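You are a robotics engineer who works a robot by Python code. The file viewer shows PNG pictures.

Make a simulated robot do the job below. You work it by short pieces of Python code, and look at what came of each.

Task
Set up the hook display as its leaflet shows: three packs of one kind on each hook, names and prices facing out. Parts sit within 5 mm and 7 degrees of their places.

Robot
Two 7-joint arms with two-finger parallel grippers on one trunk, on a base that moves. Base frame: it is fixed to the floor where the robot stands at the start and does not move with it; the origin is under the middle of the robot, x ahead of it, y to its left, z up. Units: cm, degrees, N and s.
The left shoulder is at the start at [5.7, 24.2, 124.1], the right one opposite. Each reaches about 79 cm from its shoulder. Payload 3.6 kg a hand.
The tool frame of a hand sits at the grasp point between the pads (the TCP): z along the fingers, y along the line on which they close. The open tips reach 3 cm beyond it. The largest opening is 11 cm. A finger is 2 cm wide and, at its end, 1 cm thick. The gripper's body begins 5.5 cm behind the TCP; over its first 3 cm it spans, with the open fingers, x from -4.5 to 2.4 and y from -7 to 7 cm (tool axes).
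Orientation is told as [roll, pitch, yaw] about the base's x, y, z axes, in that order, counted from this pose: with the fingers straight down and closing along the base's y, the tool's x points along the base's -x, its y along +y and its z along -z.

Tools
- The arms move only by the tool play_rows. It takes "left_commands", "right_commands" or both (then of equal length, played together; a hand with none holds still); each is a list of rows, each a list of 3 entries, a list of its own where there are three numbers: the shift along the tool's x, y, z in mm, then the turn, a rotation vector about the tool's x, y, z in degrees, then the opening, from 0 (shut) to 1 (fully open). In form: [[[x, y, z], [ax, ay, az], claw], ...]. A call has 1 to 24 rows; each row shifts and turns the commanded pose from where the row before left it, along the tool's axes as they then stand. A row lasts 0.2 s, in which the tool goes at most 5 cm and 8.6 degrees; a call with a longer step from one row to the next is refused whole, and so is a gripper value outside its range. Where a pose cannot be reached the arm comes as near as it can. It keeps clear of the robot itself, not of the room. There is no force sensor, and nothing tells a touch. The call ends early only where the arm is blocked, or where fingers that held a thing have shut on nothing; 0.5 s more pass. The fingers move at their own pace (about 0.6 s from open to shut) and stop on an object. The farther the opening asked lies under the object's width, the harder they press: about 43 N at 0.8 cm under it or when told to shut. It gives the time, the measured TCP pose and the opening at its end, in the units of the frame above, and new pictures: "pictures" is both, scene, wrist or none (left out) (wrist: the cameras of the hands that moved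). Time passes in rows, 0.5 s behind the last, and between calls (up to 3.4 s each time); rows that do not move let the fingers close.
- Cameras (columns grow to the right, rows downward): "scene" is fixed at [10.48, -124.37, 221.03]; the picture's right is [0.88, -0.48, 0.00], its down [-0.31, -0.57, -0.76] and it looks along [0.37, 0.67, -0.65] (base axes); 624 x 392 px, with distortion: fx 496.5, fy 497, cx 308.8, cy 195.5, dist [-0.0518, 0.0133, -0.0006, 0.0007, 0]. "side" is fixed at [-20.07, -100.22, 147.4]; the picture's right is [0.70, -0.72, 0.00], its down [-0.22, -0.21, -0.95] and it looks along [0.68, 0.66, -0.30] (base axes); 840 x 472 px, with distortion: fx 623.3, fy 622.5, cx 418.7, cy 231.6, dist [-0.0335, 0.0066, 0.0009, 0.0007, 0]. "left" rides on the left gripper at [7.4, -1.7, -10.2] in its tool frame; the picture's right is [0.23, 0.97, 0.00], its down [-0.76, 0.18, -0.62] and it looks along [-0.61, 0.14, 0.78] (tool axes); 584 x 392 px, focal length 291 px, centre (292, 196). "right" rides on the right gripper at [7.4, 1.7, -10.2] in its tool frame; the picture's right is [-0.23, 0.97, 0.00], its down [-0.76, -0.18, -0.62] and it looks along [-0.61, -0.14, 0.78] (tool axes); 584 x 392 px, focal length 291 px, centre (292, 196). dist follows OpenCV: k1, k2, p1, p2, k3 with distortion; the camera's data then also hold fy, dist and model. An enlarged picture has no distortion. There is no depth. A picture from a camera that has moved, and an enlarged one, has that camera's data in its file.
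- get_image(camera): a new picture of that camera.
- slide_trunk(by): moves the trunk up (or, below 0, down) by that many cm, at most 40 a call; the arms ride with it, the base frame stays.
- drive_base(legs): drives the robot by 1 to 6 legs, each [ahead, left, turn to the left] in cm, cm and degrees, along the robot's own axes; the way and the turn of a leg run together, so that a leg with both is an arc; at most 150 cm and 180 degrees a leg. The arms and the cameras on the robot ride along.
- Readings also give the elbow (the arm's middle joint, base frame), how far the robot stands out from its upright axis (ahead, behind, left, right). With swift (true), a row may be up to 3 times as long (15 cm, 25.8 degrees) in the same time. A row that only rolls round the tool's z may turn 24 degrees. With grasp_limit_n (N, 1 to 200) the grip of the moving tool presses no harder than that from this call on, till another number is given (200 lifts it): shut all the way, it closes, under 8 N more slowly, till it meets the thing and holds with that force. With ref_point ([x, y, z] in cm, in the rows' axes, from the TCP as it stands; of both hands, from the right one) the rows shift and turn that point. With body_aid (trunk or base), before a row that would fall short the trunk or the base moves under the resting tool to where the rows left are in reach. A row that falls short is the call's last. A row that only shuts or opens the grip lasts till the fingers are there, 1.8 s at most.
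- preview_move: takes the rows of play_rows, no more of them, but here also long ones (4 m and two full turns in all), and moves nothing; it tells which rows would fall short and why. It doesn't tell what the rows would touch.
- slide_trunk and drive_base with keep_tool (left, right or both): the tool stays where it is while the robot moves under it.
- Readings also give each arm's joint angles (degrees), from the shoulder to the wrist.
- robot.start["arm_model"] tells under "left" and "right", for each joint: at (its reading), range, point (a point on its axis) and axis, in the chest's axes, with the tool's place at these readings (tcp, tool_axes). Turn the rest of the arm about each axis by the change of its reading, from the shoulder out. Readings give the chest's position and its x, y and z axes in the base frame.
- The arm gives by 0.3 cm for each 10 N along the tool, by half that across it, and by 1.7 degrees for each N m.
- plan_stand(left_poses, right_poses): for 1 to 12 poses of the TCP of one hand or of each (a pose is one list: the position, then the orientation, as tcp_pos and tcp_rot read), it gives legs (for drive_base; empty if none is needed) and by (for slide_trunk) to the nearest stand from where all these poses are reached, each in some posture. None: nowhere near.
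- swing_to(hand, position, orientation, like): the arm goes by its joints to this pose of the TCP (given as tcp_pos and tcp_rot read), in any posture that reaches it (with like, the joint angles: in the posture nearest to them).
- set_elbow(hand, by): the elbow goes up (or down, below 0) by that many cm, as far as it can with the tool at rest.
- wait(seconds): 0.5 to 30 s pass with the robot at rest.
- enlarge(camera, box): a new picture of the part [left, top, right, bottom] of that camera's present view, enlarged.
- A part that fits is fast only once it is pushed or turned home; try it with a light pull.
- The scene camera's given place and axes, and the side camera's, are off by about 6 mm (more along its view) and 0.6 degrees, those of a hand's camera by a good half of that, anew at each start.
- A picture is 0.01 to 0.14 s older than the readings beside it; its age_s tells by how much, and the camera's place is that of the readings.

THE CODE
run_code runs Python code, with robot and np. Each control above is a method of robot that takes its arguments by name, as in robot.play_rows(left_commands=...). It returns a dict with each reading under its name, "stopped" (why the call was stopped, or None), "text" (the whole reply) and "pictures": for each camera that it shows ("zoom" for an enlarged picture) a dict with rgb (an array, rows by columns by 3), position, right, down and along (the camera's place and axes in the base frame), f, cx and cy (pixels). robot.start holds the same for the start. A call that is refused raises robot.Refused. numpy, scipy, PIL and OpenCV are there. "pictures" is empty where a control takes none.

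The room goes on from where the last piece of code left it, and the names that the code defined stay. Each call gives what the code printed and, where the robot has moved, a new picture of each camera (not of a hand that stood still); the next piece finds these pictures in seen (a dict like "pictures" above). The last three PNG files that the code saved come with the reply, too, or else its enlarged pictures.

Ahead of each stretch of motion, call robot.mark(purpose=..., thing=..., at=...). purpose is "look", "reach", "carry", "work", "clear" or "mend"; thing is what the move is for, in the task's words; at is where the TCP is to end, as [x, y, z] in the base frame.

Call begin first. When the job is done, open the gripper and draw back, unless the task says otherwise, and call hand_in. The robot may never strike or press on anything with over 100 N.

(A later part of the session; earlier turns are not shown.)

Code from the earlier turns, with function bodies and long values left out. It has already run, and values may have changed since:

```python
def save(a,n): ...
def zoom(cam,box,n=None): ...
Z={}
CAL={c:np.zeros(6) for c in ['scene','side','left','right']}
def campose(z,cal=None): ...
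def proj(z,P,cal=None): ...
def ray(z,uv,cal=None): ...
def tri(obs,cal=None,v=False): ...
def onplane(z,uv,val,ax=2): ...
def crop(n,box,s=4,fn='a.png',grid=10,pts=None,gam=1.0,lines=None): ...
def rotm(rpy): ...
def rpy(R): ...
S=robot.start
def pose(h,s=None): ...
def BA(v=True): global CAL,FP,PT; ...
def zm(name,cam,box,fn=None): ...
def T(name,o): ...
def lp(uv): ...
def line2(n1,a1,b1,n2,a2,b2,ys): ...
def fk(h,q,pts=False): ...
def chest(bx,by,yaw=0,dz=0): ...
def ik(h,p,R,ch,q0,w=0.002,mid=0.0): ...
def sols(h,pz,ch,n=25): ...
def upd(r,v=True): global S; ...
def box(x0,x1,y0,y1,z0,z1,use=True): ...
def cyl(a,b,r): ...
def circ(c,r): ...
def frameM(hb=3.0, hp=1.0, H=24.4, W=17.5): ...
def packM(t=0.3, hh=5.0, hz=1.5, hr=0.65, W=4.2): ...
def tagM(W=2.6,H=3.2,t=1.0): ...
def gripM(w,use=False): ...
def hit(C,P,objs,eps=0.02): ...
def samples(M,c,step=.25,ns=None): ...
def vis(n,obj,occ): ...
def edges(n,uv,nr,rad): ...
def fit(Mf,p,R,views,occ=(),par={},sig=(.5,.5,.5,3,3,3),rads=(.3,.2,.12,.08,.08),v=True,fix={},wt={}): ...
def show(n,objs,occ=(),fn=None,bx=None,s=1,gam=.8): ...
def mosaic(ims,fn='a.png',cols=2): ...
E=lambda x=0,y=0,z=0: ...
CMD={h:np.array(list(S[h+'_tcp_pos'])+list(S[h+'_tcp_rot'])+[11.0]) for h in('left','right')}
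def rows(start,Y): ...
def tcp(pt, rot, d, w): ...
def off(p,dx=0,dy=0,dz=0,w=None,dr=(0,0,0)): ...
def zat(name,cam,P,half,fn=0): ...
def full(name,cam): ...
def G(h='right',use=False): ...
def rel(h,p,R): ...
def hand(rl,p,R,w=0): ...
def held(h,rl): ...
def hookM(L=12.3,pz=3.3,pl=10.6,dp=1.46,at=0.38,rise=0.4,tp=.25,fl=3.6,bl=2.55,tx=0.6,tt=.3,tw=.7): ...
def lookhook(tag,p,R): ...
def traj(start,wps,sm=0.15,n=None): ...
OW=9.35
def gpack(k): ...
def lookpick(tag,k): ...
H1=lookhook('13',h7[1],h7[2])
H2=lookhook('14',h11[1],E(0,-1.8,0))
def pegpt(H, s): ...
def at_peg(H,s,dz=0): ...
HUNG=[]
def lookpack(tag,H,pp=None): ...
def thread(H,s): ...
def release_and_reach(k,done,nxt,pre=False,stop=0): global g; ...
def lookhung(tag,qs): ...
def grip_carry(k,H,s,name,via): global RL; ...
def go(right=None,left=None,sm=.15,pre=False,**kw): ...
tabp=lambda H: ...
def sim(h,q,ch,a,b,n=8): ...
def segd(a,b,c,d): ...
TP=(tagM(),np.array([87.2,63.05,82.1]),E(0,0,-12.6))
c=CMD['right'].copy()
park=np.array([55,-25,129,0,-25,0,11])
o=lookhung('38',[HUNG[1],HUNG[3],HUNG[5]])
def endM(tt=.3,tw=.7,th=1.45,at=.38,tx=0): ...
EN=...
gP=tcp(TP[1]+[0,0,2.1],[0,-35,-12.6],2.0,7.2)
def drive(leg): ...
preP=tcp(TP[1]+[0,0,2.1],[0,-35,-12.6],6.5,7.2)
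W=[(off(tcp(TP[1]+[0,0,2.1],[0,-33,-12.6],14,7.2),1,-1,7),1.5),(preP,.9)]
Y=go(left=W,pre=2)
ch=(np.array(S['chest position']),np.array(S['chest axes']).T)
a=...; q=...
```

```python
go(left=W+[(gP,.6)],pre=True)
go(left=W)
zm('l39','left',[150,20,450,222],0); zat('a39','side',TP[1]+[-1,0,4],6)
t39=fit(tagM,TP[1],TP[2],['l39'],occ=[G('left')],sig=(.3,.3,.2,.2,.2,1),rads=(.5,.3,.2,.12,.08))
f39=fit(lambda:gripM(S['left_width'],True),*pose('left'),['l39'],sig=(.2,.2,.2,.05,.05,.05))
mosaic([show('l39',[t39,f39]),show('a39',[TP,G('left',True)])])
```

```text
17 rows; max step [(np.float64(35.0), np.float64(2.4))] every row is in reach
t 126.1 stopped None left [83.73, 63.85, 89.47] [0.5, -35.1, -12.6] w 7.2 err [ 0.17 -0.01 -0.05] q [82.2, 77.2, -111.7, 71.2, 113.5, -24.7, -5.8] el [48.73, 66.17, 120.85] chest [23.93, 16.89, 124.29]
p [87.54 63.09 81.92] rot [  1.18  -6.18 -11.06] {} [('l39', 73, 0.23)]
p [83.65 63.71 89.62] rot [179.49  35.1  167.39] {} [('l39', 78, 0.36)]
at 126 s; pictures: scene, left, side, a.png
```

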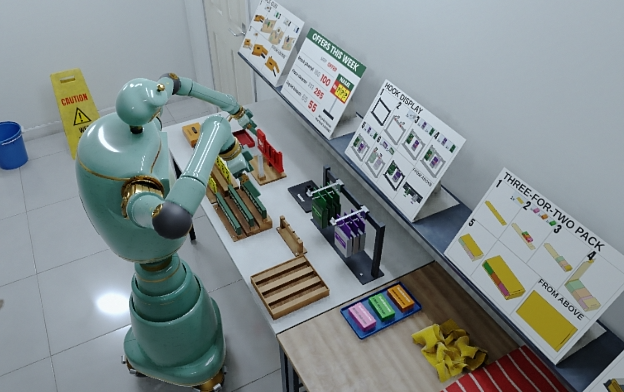

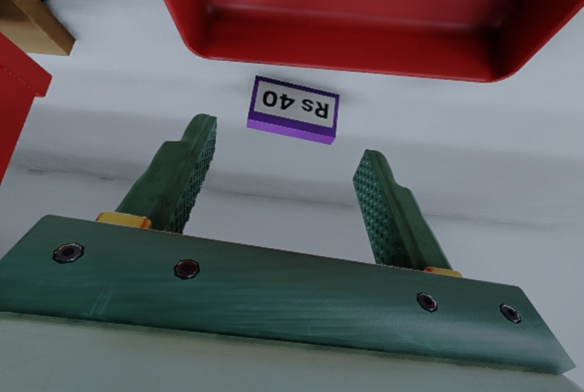

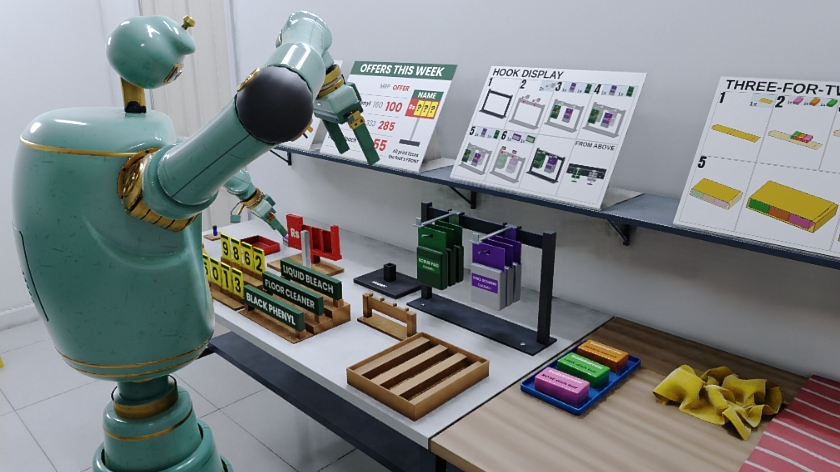

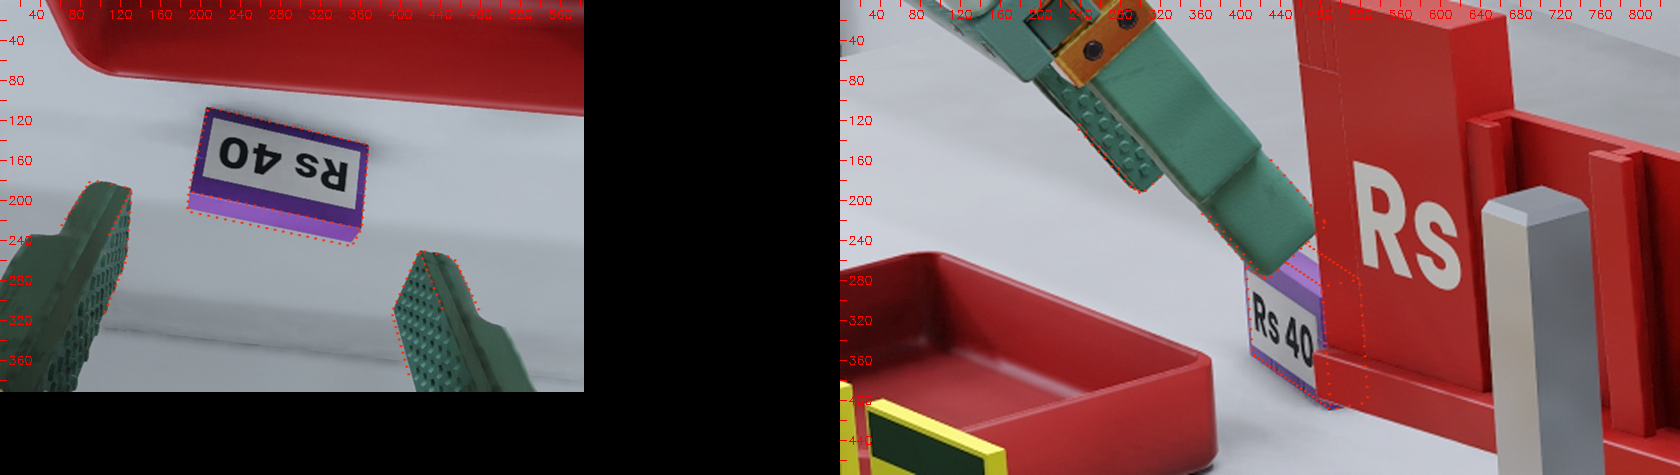

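```python
t39=fit(tagM,TP[1],TP[2],['l39'],occ=[G('left')],sig=(.3,.3,.1,.02,.02,.5),rads=(.4,.3,.2,.12,.08))
d=(t39[1]-f39[1])-(TP[1]-CMD['left'][:3]); print('tag offset vs command',d)
assert np.abs(d).max()<.6
gP=tcp(TP[1]+d*[1,1,.5]+[0,0,2.1],[-.3,-35,-12.4],2.0,7.2)
go(left=[(gP,.7)],sm=.1)
go(left=[(off(gP,w=0),.2)],sm=0,grasp_limit_n=25)
zm('l40','left',[150,20,450,222],0)
t40=fit(tagM,t39[1],t39[2],['l40'],occ=[G('left')],sig=(.3,.3,.2,.2,.2,.5),rads=(.4,.3,.2,.12,.08),par=dict(W=2.58,H=3.22))
show('l40',[t40,G('left',True)],fn='a.png',s=2)
```

```text
p [87.28 63.1  82.07] rot [ -0.    -0.   -12.51] {} [('l39', 48, 0.05)]
tag offset vs command [-0.004  0.201 -0.124]
t 127.5 stopped None left [86.19, 63.72, 85.88] [-0.4, -34.7, -12.2] w 7.2 err [0.11 0.21 0.1 ] q [71.1, 68.2, -103.4, 56.7, 129.5, -25.2, -21.5] el [51.9, 63.32, 117.34] chest [23.92, 16.9, 124.3]
t 128.6 stopped None left [86.25, 63.64, 85.77] [-0.5, -35.1, -12.3] w 5.17 err [ 0.17  0.13 -0.01] q [70.6, 68.2, -102.7, 56.5, 130.0, -25.0, -22.2] el [51.52, 63.36, 117.6] chest [23.93, 16.9, 124.29]
p [87.28 63.13 82.08] rot [ -0.    -0.03 -12.43] {'W': 2.59, 'H': 3.09} [('l40', 72, 0.09)]
at 129 s; pictures: scene, left, side, a.png
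```

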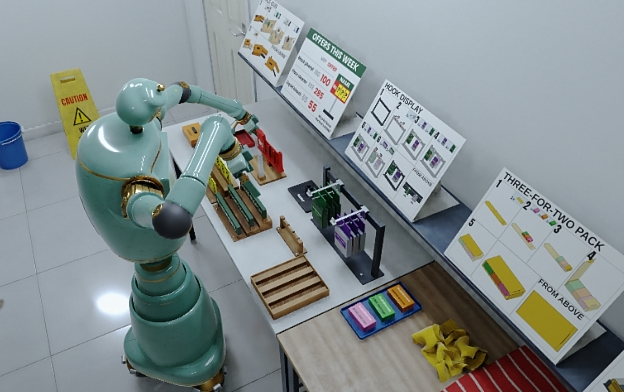

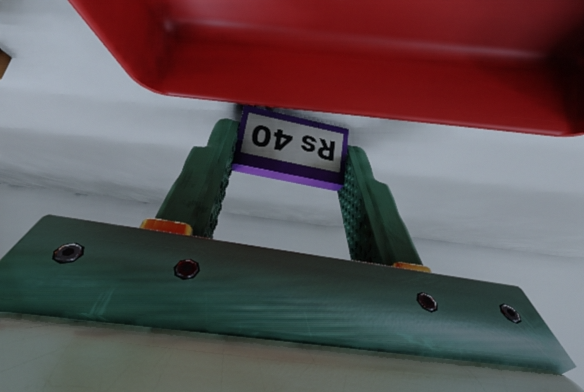

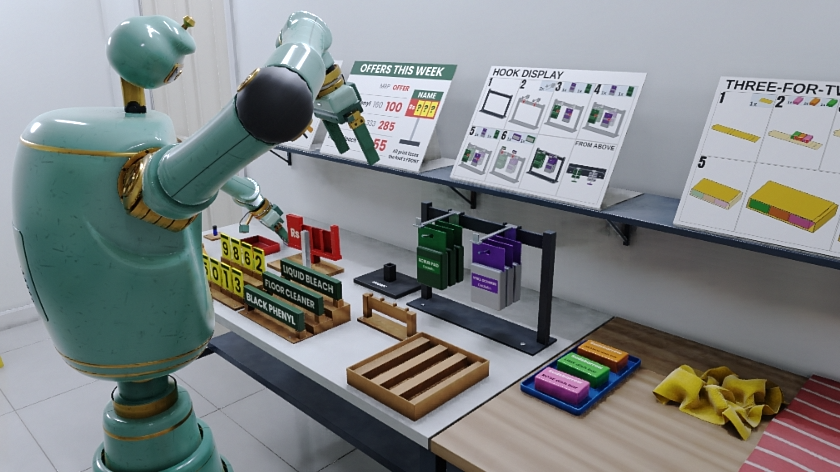

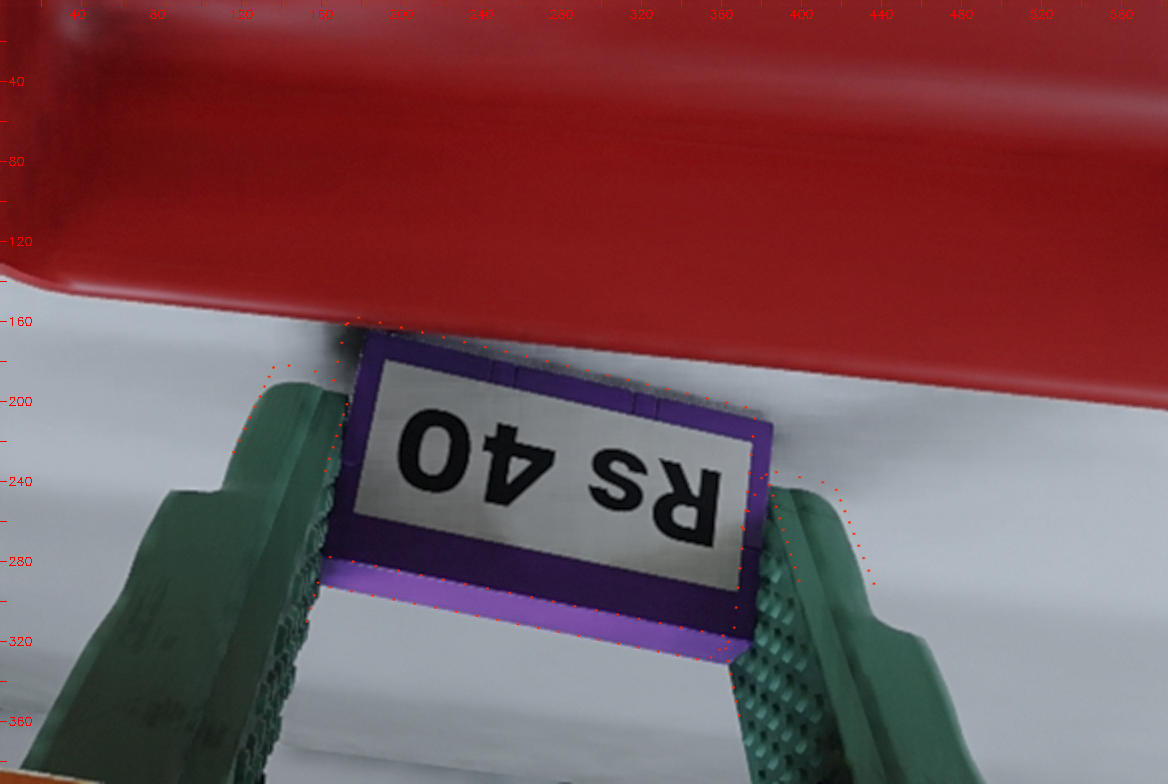

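```python
RT=rel('left',TP[1]+d*[1,1,0],E(0,0,-12.4)); print(RT[0]); RT[0][1]=0
tabR=EN[1][1]; RtabR=E(0.2,-1.8,-.4)
W=[(hand(RT,[86.8,63.3,88],E(0,0,-12.4)),.6),(hand(RT,[82,61,103],E(0,0,-10)),.9),(hand(RT,[72,25,113],E(0,-1,3)),1.8)]
go(left=W,pre=True)
robot.mark(purpose='carry',thing='purple price tag',at=hand(RT,tabR,RtabR)[:3].tolist())
go(left=W)
drive([6.0,-20.1,-2.8])
W=[(hand(RT,tabR+[-.5,.5,5.3],RtabR),1.5),(hand(RT,tabR+RtabR@[0,0,2.3],RtabR),.6)]
go(left=W,pre=True); go(left=W)
def looktag(tag,e,par={},sig=(.3,.3,.3,1,1,1),pp=None):
    p,R=pp or held('left',RT); c=e[1]+[0,0,2]
    zat('a'+tag,'side',c,4); zat('b'+tag,'scene',c,5); zm('l'+tag,'left',[150,10,450,212],0); zat('r'+tag,'right',c,5)
    oc=[G('left'),G('right')]
    print('fixed tag',end=' '); t=fit(tagM,p,R,['a'+tag,'b'+tag],occ=oc+[e],sig=sig,par=par,rads=(.4,.3,.2,.12,.08))
    print('fixed tab',end=' '); e1=fit(endM,e[1],e[2],['a'+tag,'b'+tag],occ=oc+[t],sig=(.05,.1,.1,.2,.3,.3),rads=(.15,.1,.06))
    print('  => fixed: tag in tab frame',(e1[2].T@(t[1]-e1[1])).round(2),'expected',(e[2].T@(p-e[1])).round(2))
    ims=[show('a'+tag,[t,e1],oc),show('b'+tag,[t,e1],oc)]
    for k in 'lr':
        e2=fit(endM,e[1],e[2],[k+tag],occ=oc+[t],sig=(.2,.2,.2,.05,.05,.05),rads=(.35,.25,.15,.1,.06))
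        t2=fit(tagM,t[1]+e2[1]-e1[1],t[2],[k+tag],occ=oc+[e2],sig=(.1,.1,.1,.2,.2,.2),rads=(.25,.15,.1,.06))
        print('  =>',k,(e[2].T@(t2[1]-e2[1])).round(2)); ims.append(show(k+tag,[t2,e2],oc))
    mosaic(ims); return t,e1
t,e1=looktag('41',EN[1],par=dict(W=2.59,H=3.1,t=1.0))
```

```text
[1.169 0.009 3.67 ]
19 rows; max step [(np.float64(42.0), np.float64(1.4))] every row is in reach
t 132.9 stopped None left [70.97, 24.74, 116.32] [-0.2, -36.0, 2.9] w 5.17 err [ 0.18 -0.22 -0.34] q [121.4, 44.6, -103.2, 125.9, 106.0, -107.3, 132.9] el [58.62, 53.02, 134.08] chest [23.91, 16.9, 124.38]
t 134.6 stopped None 
 left [71.36, 1.66, 116.27] [-0.4, -36.0, 0.4] w5.17 q[121.4, 44.7, -103.2, 125.9, 106.0, -107.3, 132.8] el[60.49, 30.26, 133.83] 
 right [48.63, -38.11, 129.01] [0.3, -24.9, -17.3] w10.99 q[153.8, 59.5, -107.6, 125.8, -104.9, 108.6, -151.4] el[20.67, -55.21, 138.92] 
 [20.49, -3.19, -17.8] [24.07, -4.19, 124.22]
13 rows; max step [(np.float64(33.5), np.float64(0.1))] every row is in reach
t 137.7 stopped None left [72.76, -25.3, 112.86] [0.1, -36.7, -0.7] w 5.17 err [ 0.01 -0.26 -0.03] q [110.5, -5.0, -102.2, 73.0, 103.1, -102.3, 128.6] el [59.96, 3.81, 131.47] chest [24.1, -4.29, 124.39]
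fixed tag p [ 73.99 -25.15 109.22] rot [ 0.46 -1.28 -0.55] {'W': 2.58, 'H': 2.96, 't': 1.03} [('a41', 53, 0.15), ('b41', 8, 0.6)]
fixed tab p [ 74.07 -25.04 106.95] rot [ 0.07 -2.09 -0.69] {} [('a41', 142, 0.38), ('b41', 102, 0.4)]
  => fixed: tag in tab frame [ 0.01 -0.1   2.27] expected [ 0.01 -0.01  2.3 ]
p [ 74.21 -25.   106.75] rot [ 0.04 -2.12 -0.74] {} [('l41', 44, 0.59)]
p [ 74.09 -25.15 109.16] rot [ 0.4  -2.62 -0.59] {} [('l41', 60, 0.24)]
  => l [-0.02 -0.15  2.41]
p [ 74.05 -25.3  107.07] rot [ 0.03 -2.12 -0.73] {} [('r41', 26, 0.66)]
p [ 73.96 -25.45 109.32] rot [ 0.51 -1.28 -0.57] {} [('r41', 14, 0.41)]
  => r [-0.   -0.15  2.25]
at 138 s; pictures: scene, right, left, side, a.png
```

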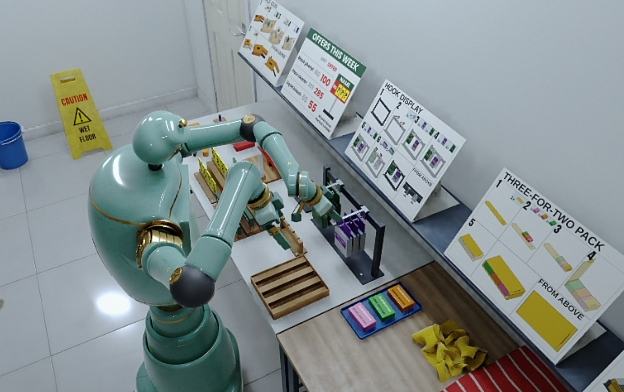

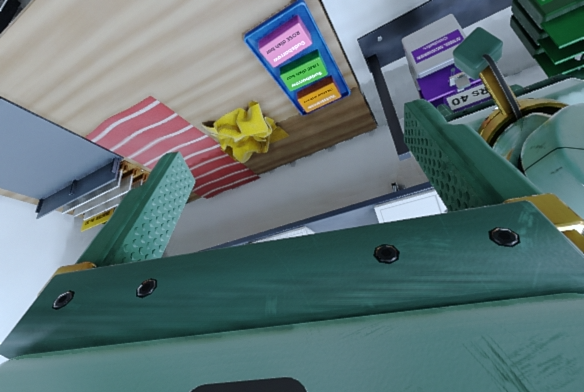

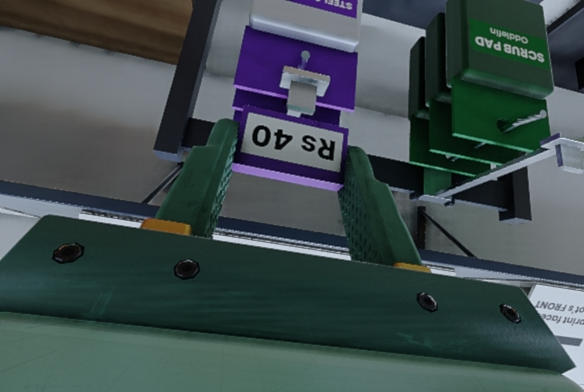

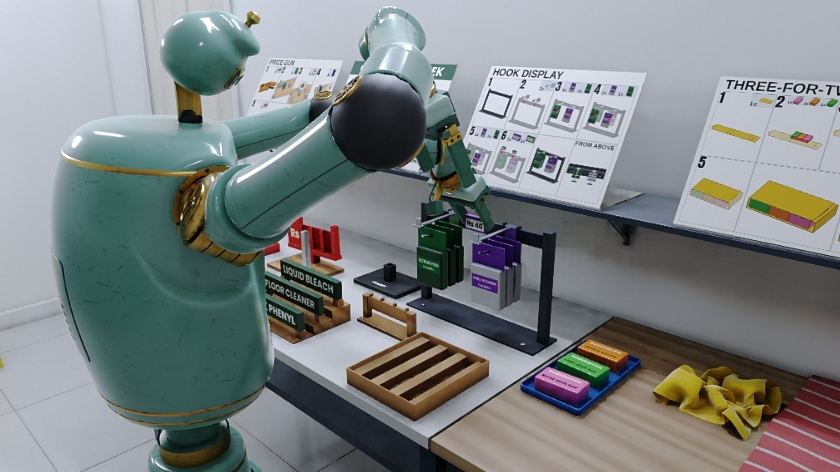

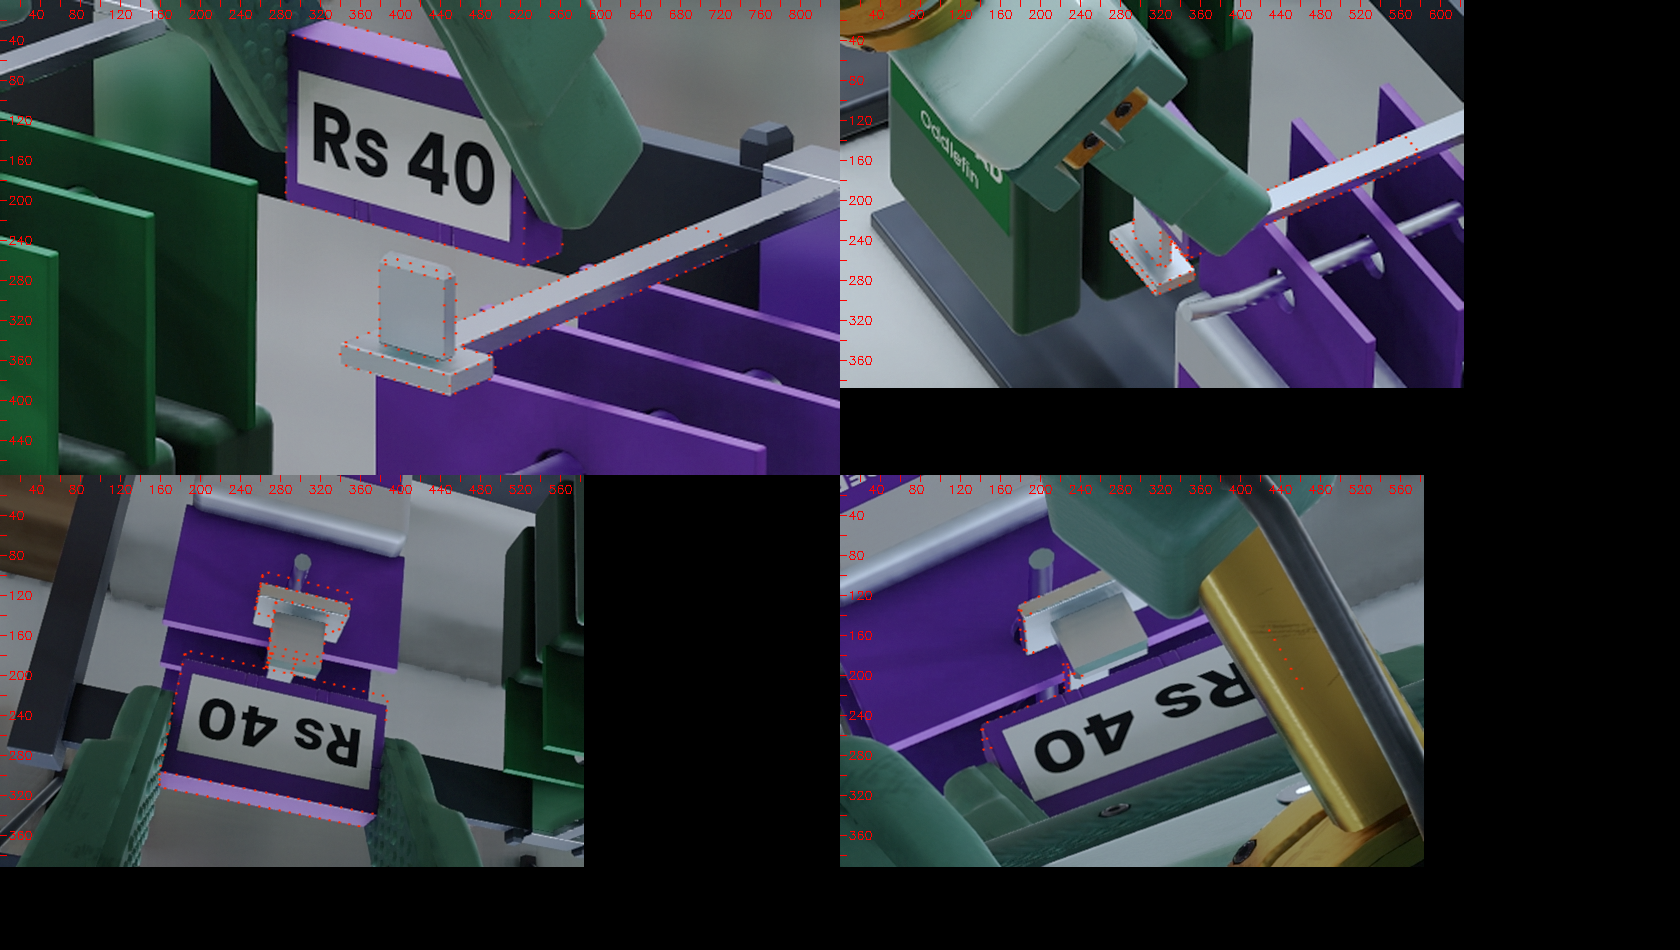

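```python
tagM.__defaults__=(2.59,2.98,1.0)
zm('l42','left',[215,50,375,200],0)
e2=fit(endM,[74.15,-25.05,107.05],EN[1][2],['l41','l42'],occ=[G('left')],sig=(.1,.1,.1,.02,.02,.02),rads=(.15,.1,.06))
t2=fit(tagM,[74.05,-25.15,109.38],t[2],['l41','l42'],occ=[],sig=(.1,.1,.1,.1,.05,.1),rads=(.15,.1,.06))
print(EN[1][2].T@(t2[1]-e2[1]))
show('l42',[t2,e2],fn='a.png',s=2)
```

```text
p [ 74.22 -25.01 107.11] rot [ 0.04 -2.12 -1.42] {} [('l41', 99, 0.67), ('l42', 92, 0.88)]
p [ 74.07 -25.16 109.4 ] rot [ 0.46 -2.29 -0.59] {} [('l41', 91, 0.3), ('l42', 91, 0.23)]
[-0.064 -0.154  2.296]
at 138 s; pictures: a.png
```

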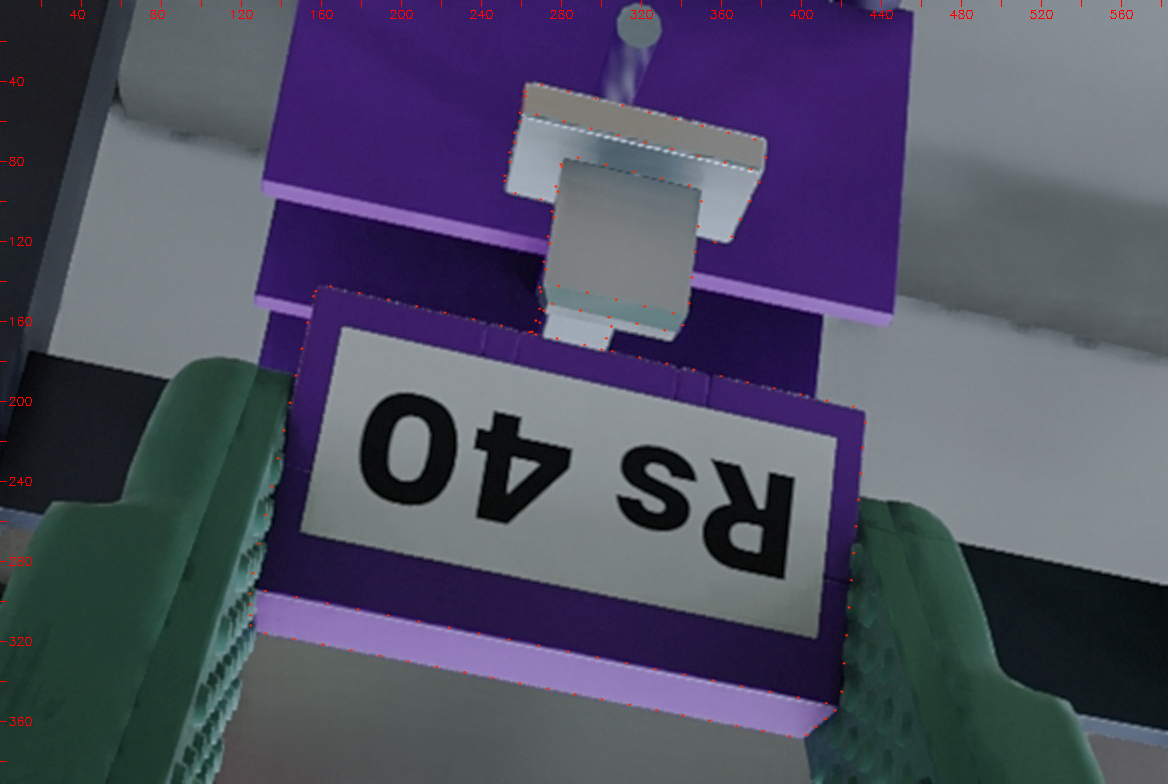

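```python
Rc=campose(Z['l42'])[1]; CAL['left'][:3]+=Rc.T@np.array([-.05,0,-.17])
e=EN[1]
RT=rel('left',e[1]+e[2]@[-.03,-.14,2.29],RtabR)
go(left=[(hand(RT,e[1]+RtabR@[0,0,1.85],RtabR),.3),(hand(RT,e[1]+RtabR@[0,0,1.15],RtabR),.5)],sm=0)
t,e1=looktag('43',e)
```

```text
t 138.8 stopped None left [72.93, -25.18, 111.76] [0.2, -36.7, -0.7] w 5.17 err [ 0.1  -0.28  0.01] q [109.4, -5.0, -102.8, 73.1, 101.8, -101.5, 128.8] el [60.04, 3.48, 130.72] chest [24.1, -4.28, 124.39]
fixed tag p [ 74.09 -25.1  108.12] rot [ 0.35 -2.18 -0.86] {} [('a43', 55, 0.04), ('b43', 9, 0.22)]
fixed tab p [ 74.06 -25.06 106.95] rot [ 0.   -2.08 -0.61] {} [('a43', 108, 0.51), ('b43', 77, 0.34)]
  => fixed: tag in tab frame [ 0.08 -0.04  1.17] expected [ 0.01 -0.    1.15]
p [ 74.07 -25.01 106.88] rot [ 0.04 -2.12 -0.74] {} [('l43', 53, 0.51)]
p [ 74.05 -25.07 108.07] rot [ 0.32 -2.31 -1.02] {} [('l43', 80, 0.32)]
  => l [ 0.02 -0.07  1.19]
p [ 74.24 -25.29 106.93] rot [ 0.03 -2.12 -0.74] {} [('r43', 24, 0.36)]
p [ 74.26 -25.35 108.07] rot [ 0.35 -2.18 -0.81] {} [('r43', 25, 0.6)]
  => r [ 0.06 -0.06  1.14]
at 139 s; pictures: scene, left, side, a.png
```

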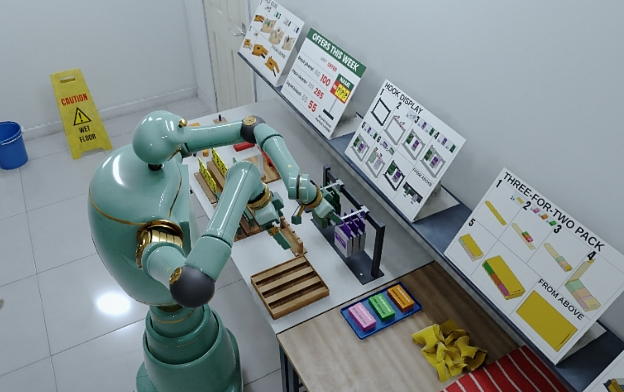

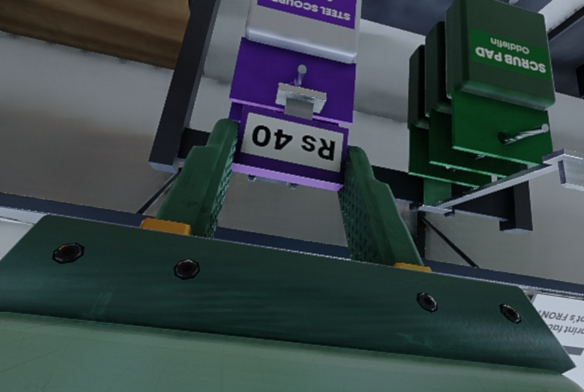

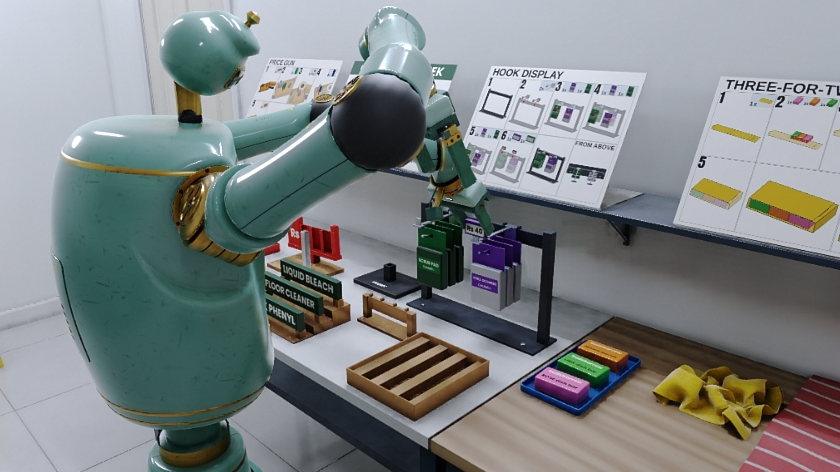

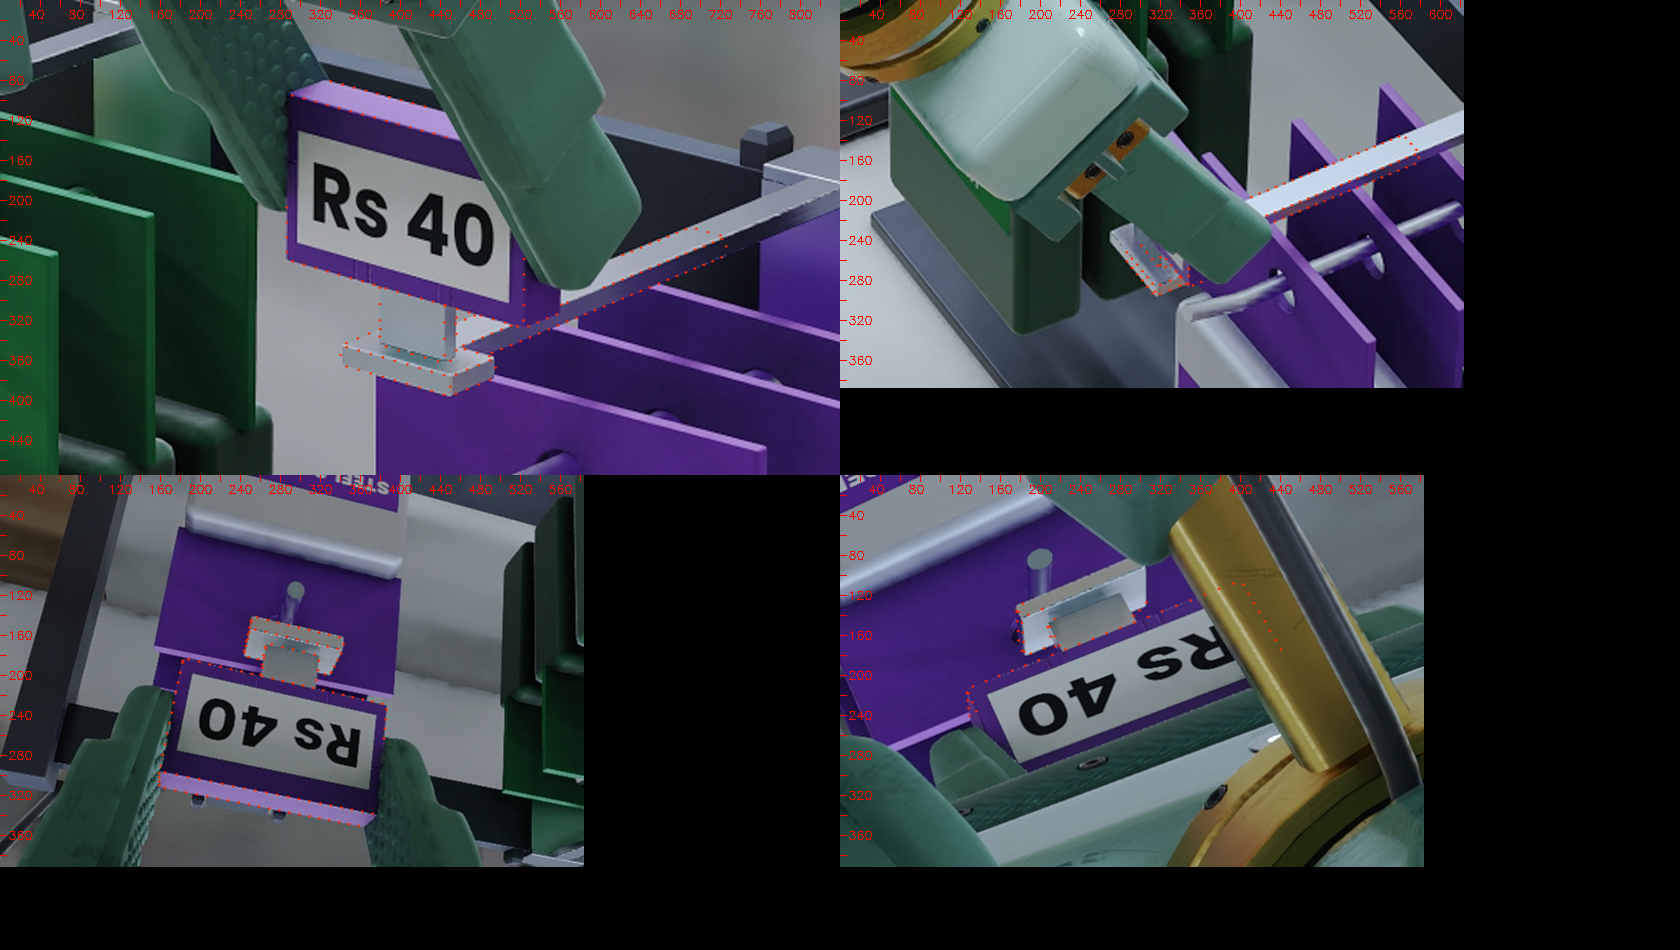

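```python
RT=rel('left',e[1]+e[2]@[.04,-.05,1.17],RtabR)
hm=hand(RT,e[1]+RtabR@[0,0,-.15],RtabR)
robot.mark(purpose='work',thing='purple price tag, press home on the hook',at=hm[:3].tolist())
go(left=[(hm,.8)],sm=0)
t,e1=looktag('44',e,pp=(e[1]+[0,0,.02],RtabR))
```

```text
t 140.1 stopped None left [72.87, -25.14, 110.61] [0.1, -36.7, -0.7] w 5.17 err [ 0.03 -0.29  0.18] q [108.2, -4.9, -103.5, 73.6, 100.2, -100.5, 129.3] el [60.1, 3.77, 129.86] chest [24.06, -4.26, 124.4]
fixed tag p [ 74.08 -25.04 106.89] rot [ 0.51 -2.04 -0.63] {} [('a44', 45, 0.12), ('b44', 10, 0.59)]
fixed tab p [ 74.02 -25.13 106.9 ] rot [ 0.01 -2.04  0.06] {} [('a44', 51, 0.5), ('b44', 75, 0.29)]
  => fixed: tag in tab frame [ 0.05  0.09 -0.  ] expected [0.   0.   0.02]
p [ 74.49 -25.   106.87] rot [ 0.03 -2.12 -0.74] {} [('l44', 11, 0.26)]
p [ 73.66 -24.94 107.39] rot [ 0.34 -5.7  -0.61] {} [('l44', 70, 0.2)]
  => l [-0.82  0.04  0.54]
p [ 74.07 -25.05 106.94] rot [ 0.03 -2.12 -0.74] {} [('r44', 16, 0.62)]
p [ 74.13 -25.   106.94] rot [ 0.52 -2.04 -0.64] {} [('r44', 11, 0.16)]
  => r [ 0.06  0.05 -0.  ]
at 140 s; pictures: scene, left, side, a.png
```

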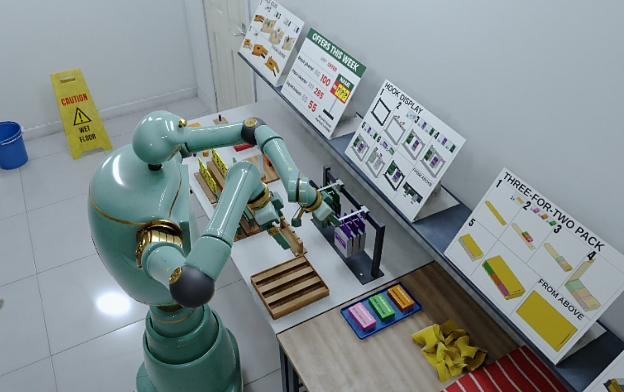

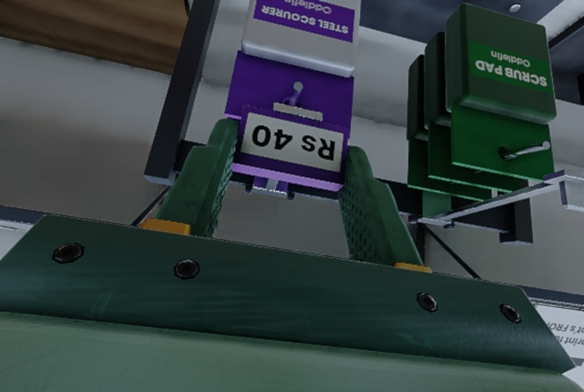

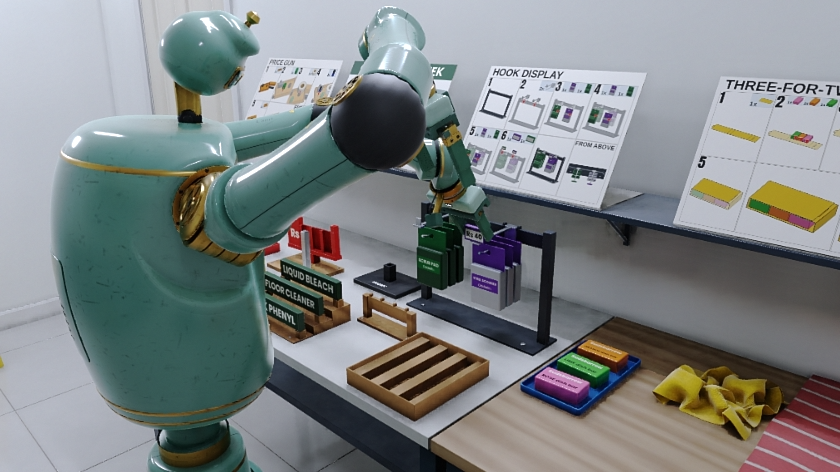

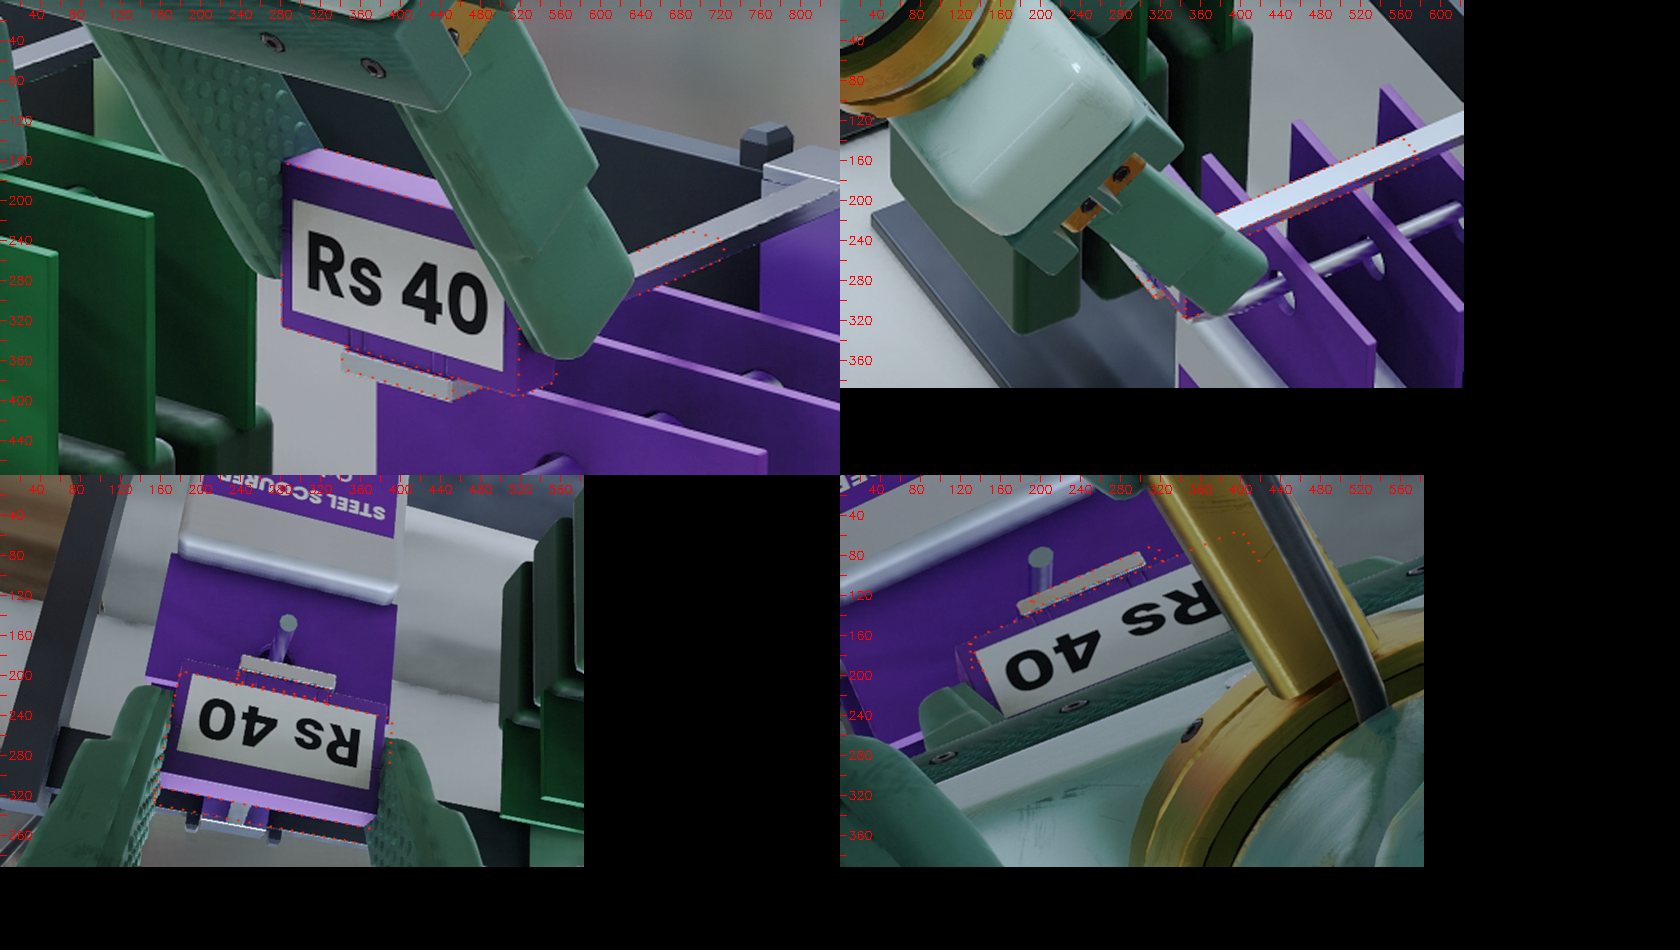

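```python
zat('a45','side',e[1]+[0,0,.5],2.5)
robot.mark(purpose='work',thing='purple price tag, light pull',at=off(hm,dz=.4)[:3].tolist())
go(left=[(hand(RT,e[1]+RtabR@[0,0,.25],RtabR),.4)],sm=0)
zat('a46','side',e[1]+[0,0,.5],2.5)
mosaic([crop(n,[150,100,700,420],1.5,None,20) for n in('a45','a46')])
```

```text
t 141.4 stopped None left [72.87, -24.97, 110.8] [0.1, -36.7, -0.7] w 5.17 err [ 0.04 -0.12 -0.03] q [108.6, -4.8, -103.4, 73.9, 100.7, -100.9, 129.5] el [60.5, 3.84, 130.41] chest [24.12, -4.29, 124.39]
at 141 s; pictures: scene, side, a.png
```

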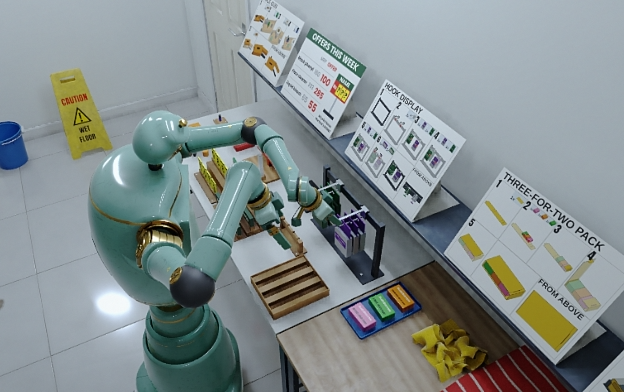

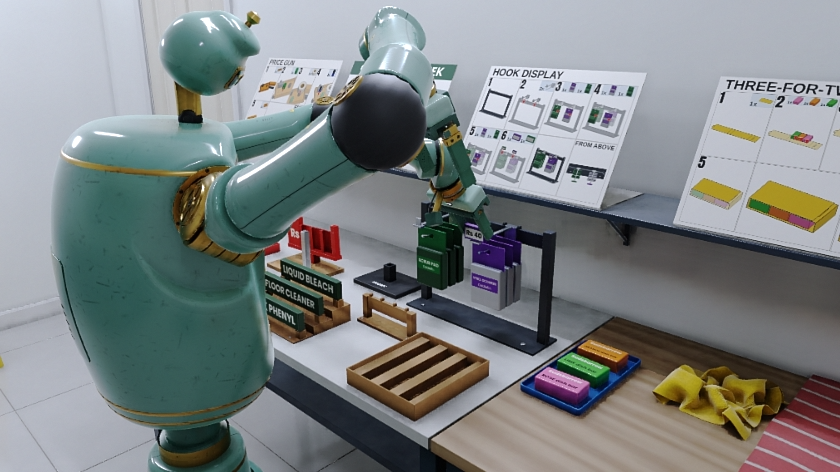

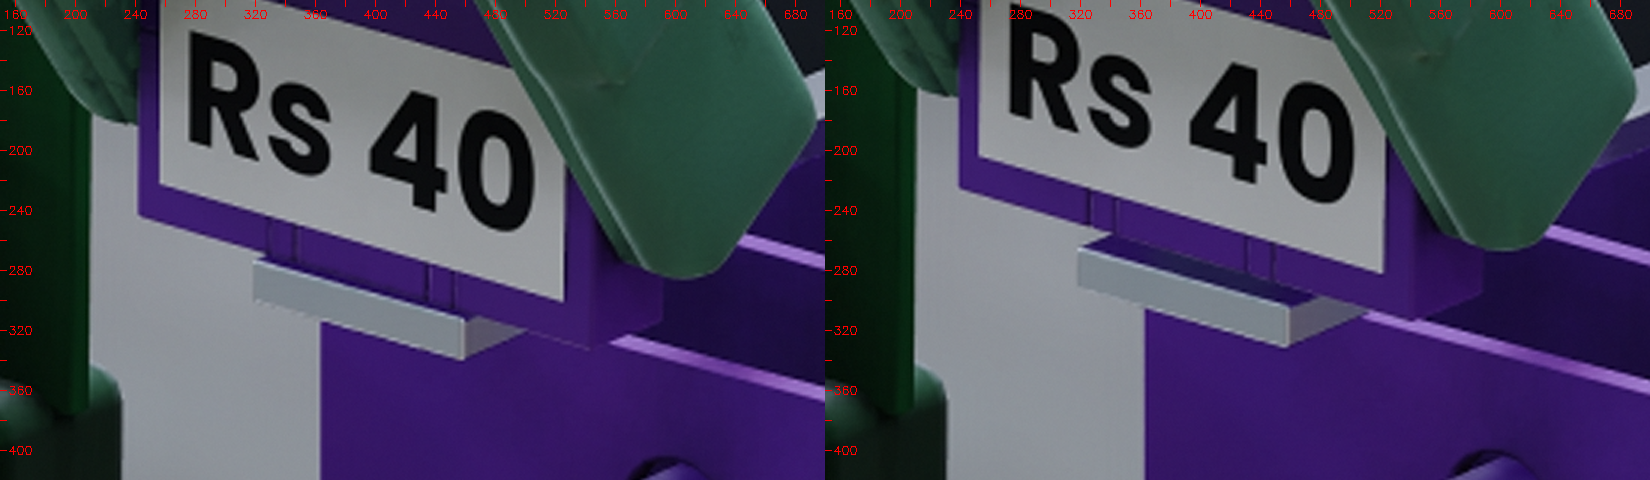

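```python
robot.mark(purpose='work',thing='purple price tag, lift clear and press home again',at=hm[:3].tolist())
go(left=[(hand(RT,e[1]+RtabR@[0,0,.65],RtabR),.4)],sm=0)
zat('a47','side',e[1]+[0,0,.5],2.5)
mosaic([crop(n,[150,100,700,420],1.5,None,20) for n in('a46','a47')])
```

```text
t 142.1 stopped None left [72.89, -24.98, 111.27] [0.1, -36.7, -0.7] w 5.17 err [ 0.07 -0.13  0.04] q [109.0, -4.7, -103.1, 73.9, 101.2, -101.2, 129.4] el [60.6, 4.15, 130.54] chest [24.12, -4.29, 124.39]
at 142 s; pictures: scene, left, side, a.png
```

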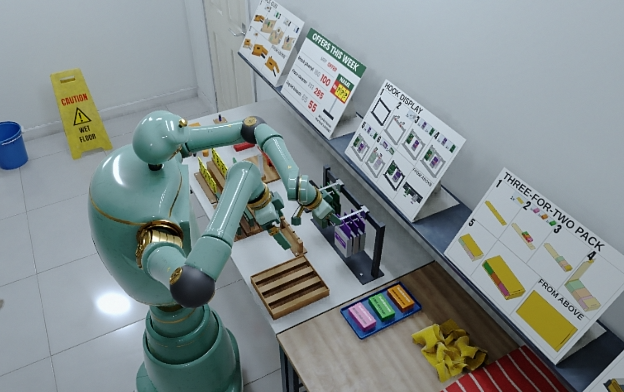

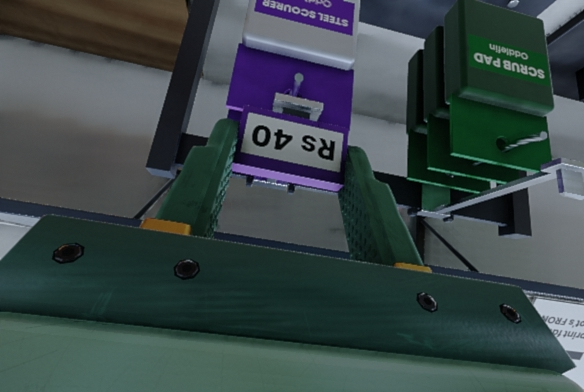

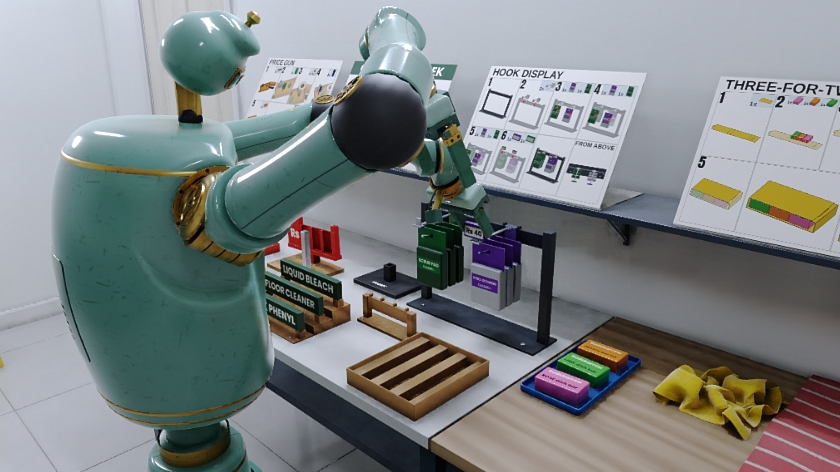

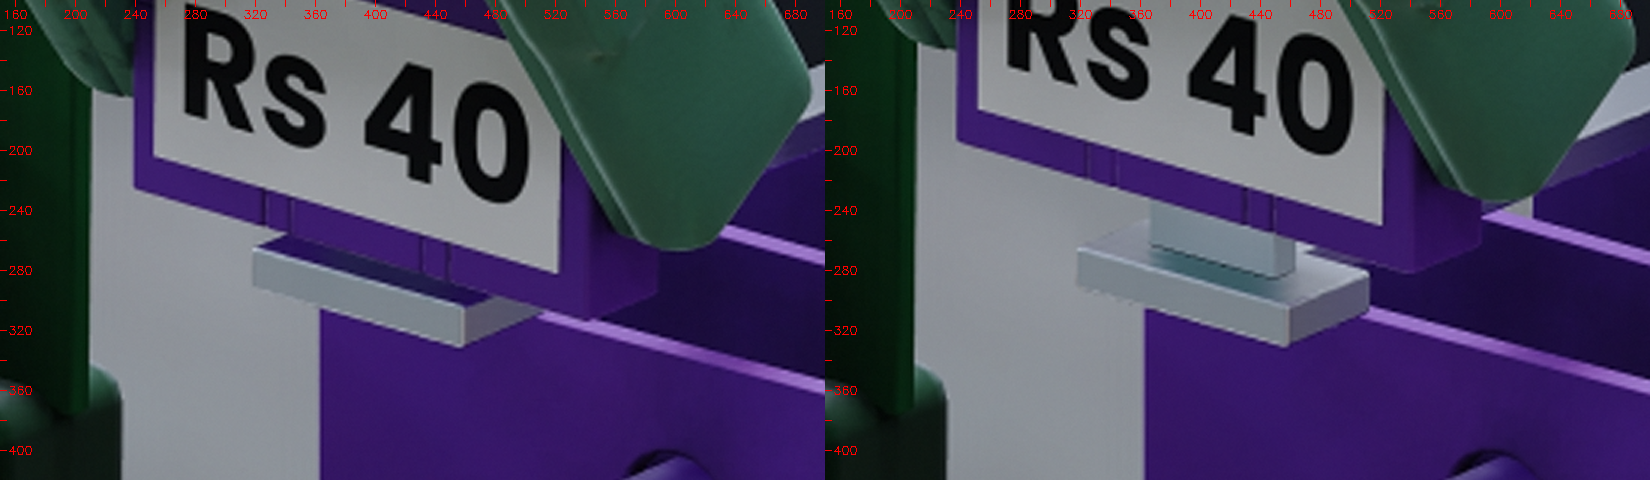

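```python
P_=lambda z:hand(RT,e[1]+RtabR@[0,0,z],RtabR)
go(left=[(P_(1.85),.4),(P_(1.85),.2),(P_(.1),.8),(P_(-.5),.6)],sm=0)
zat('a48','side',e[1]+[0,0,.5],2.5)
robot.mark(purpose='work',thing='purple price tag, light pull',at=P_(.3)[:3].tolist())
go(left=[(P_(.3),.6)],sm=0)
zat('a49','side',e[1]+[0,0,.5],2.5)
mosaic([crop(n,[150,100,700,420],1.5,None,20) for n in('a48','a49')])
```

```text
t 144.5 stopped None left [72.43, -25.05, 111.54] [-0.4, -38.2, -0.3] w 5.15 err [-0.42 -0.2   1.46] q [109.1, -5.0, -103.3, 74.4, 100.2, -101.4, 130.6] el [60.35, 3.77, 130.66] chest [23.71, -4.21, 124.48]
t 145.2 stopped None left [72.53, -25.2, 111.69] [-0.1, -37.3, -0.5] w 5.12 err [-0.3  -0.35  0.81] q [109.3, -4.9, -103.0, 74.1, 101.1, -101.7, 130.0] el [60.35, 3.77, 130.66] chest [23.74, -4.24, 124.23]
at 145 s; pictures: scene, left, side, a.png
```

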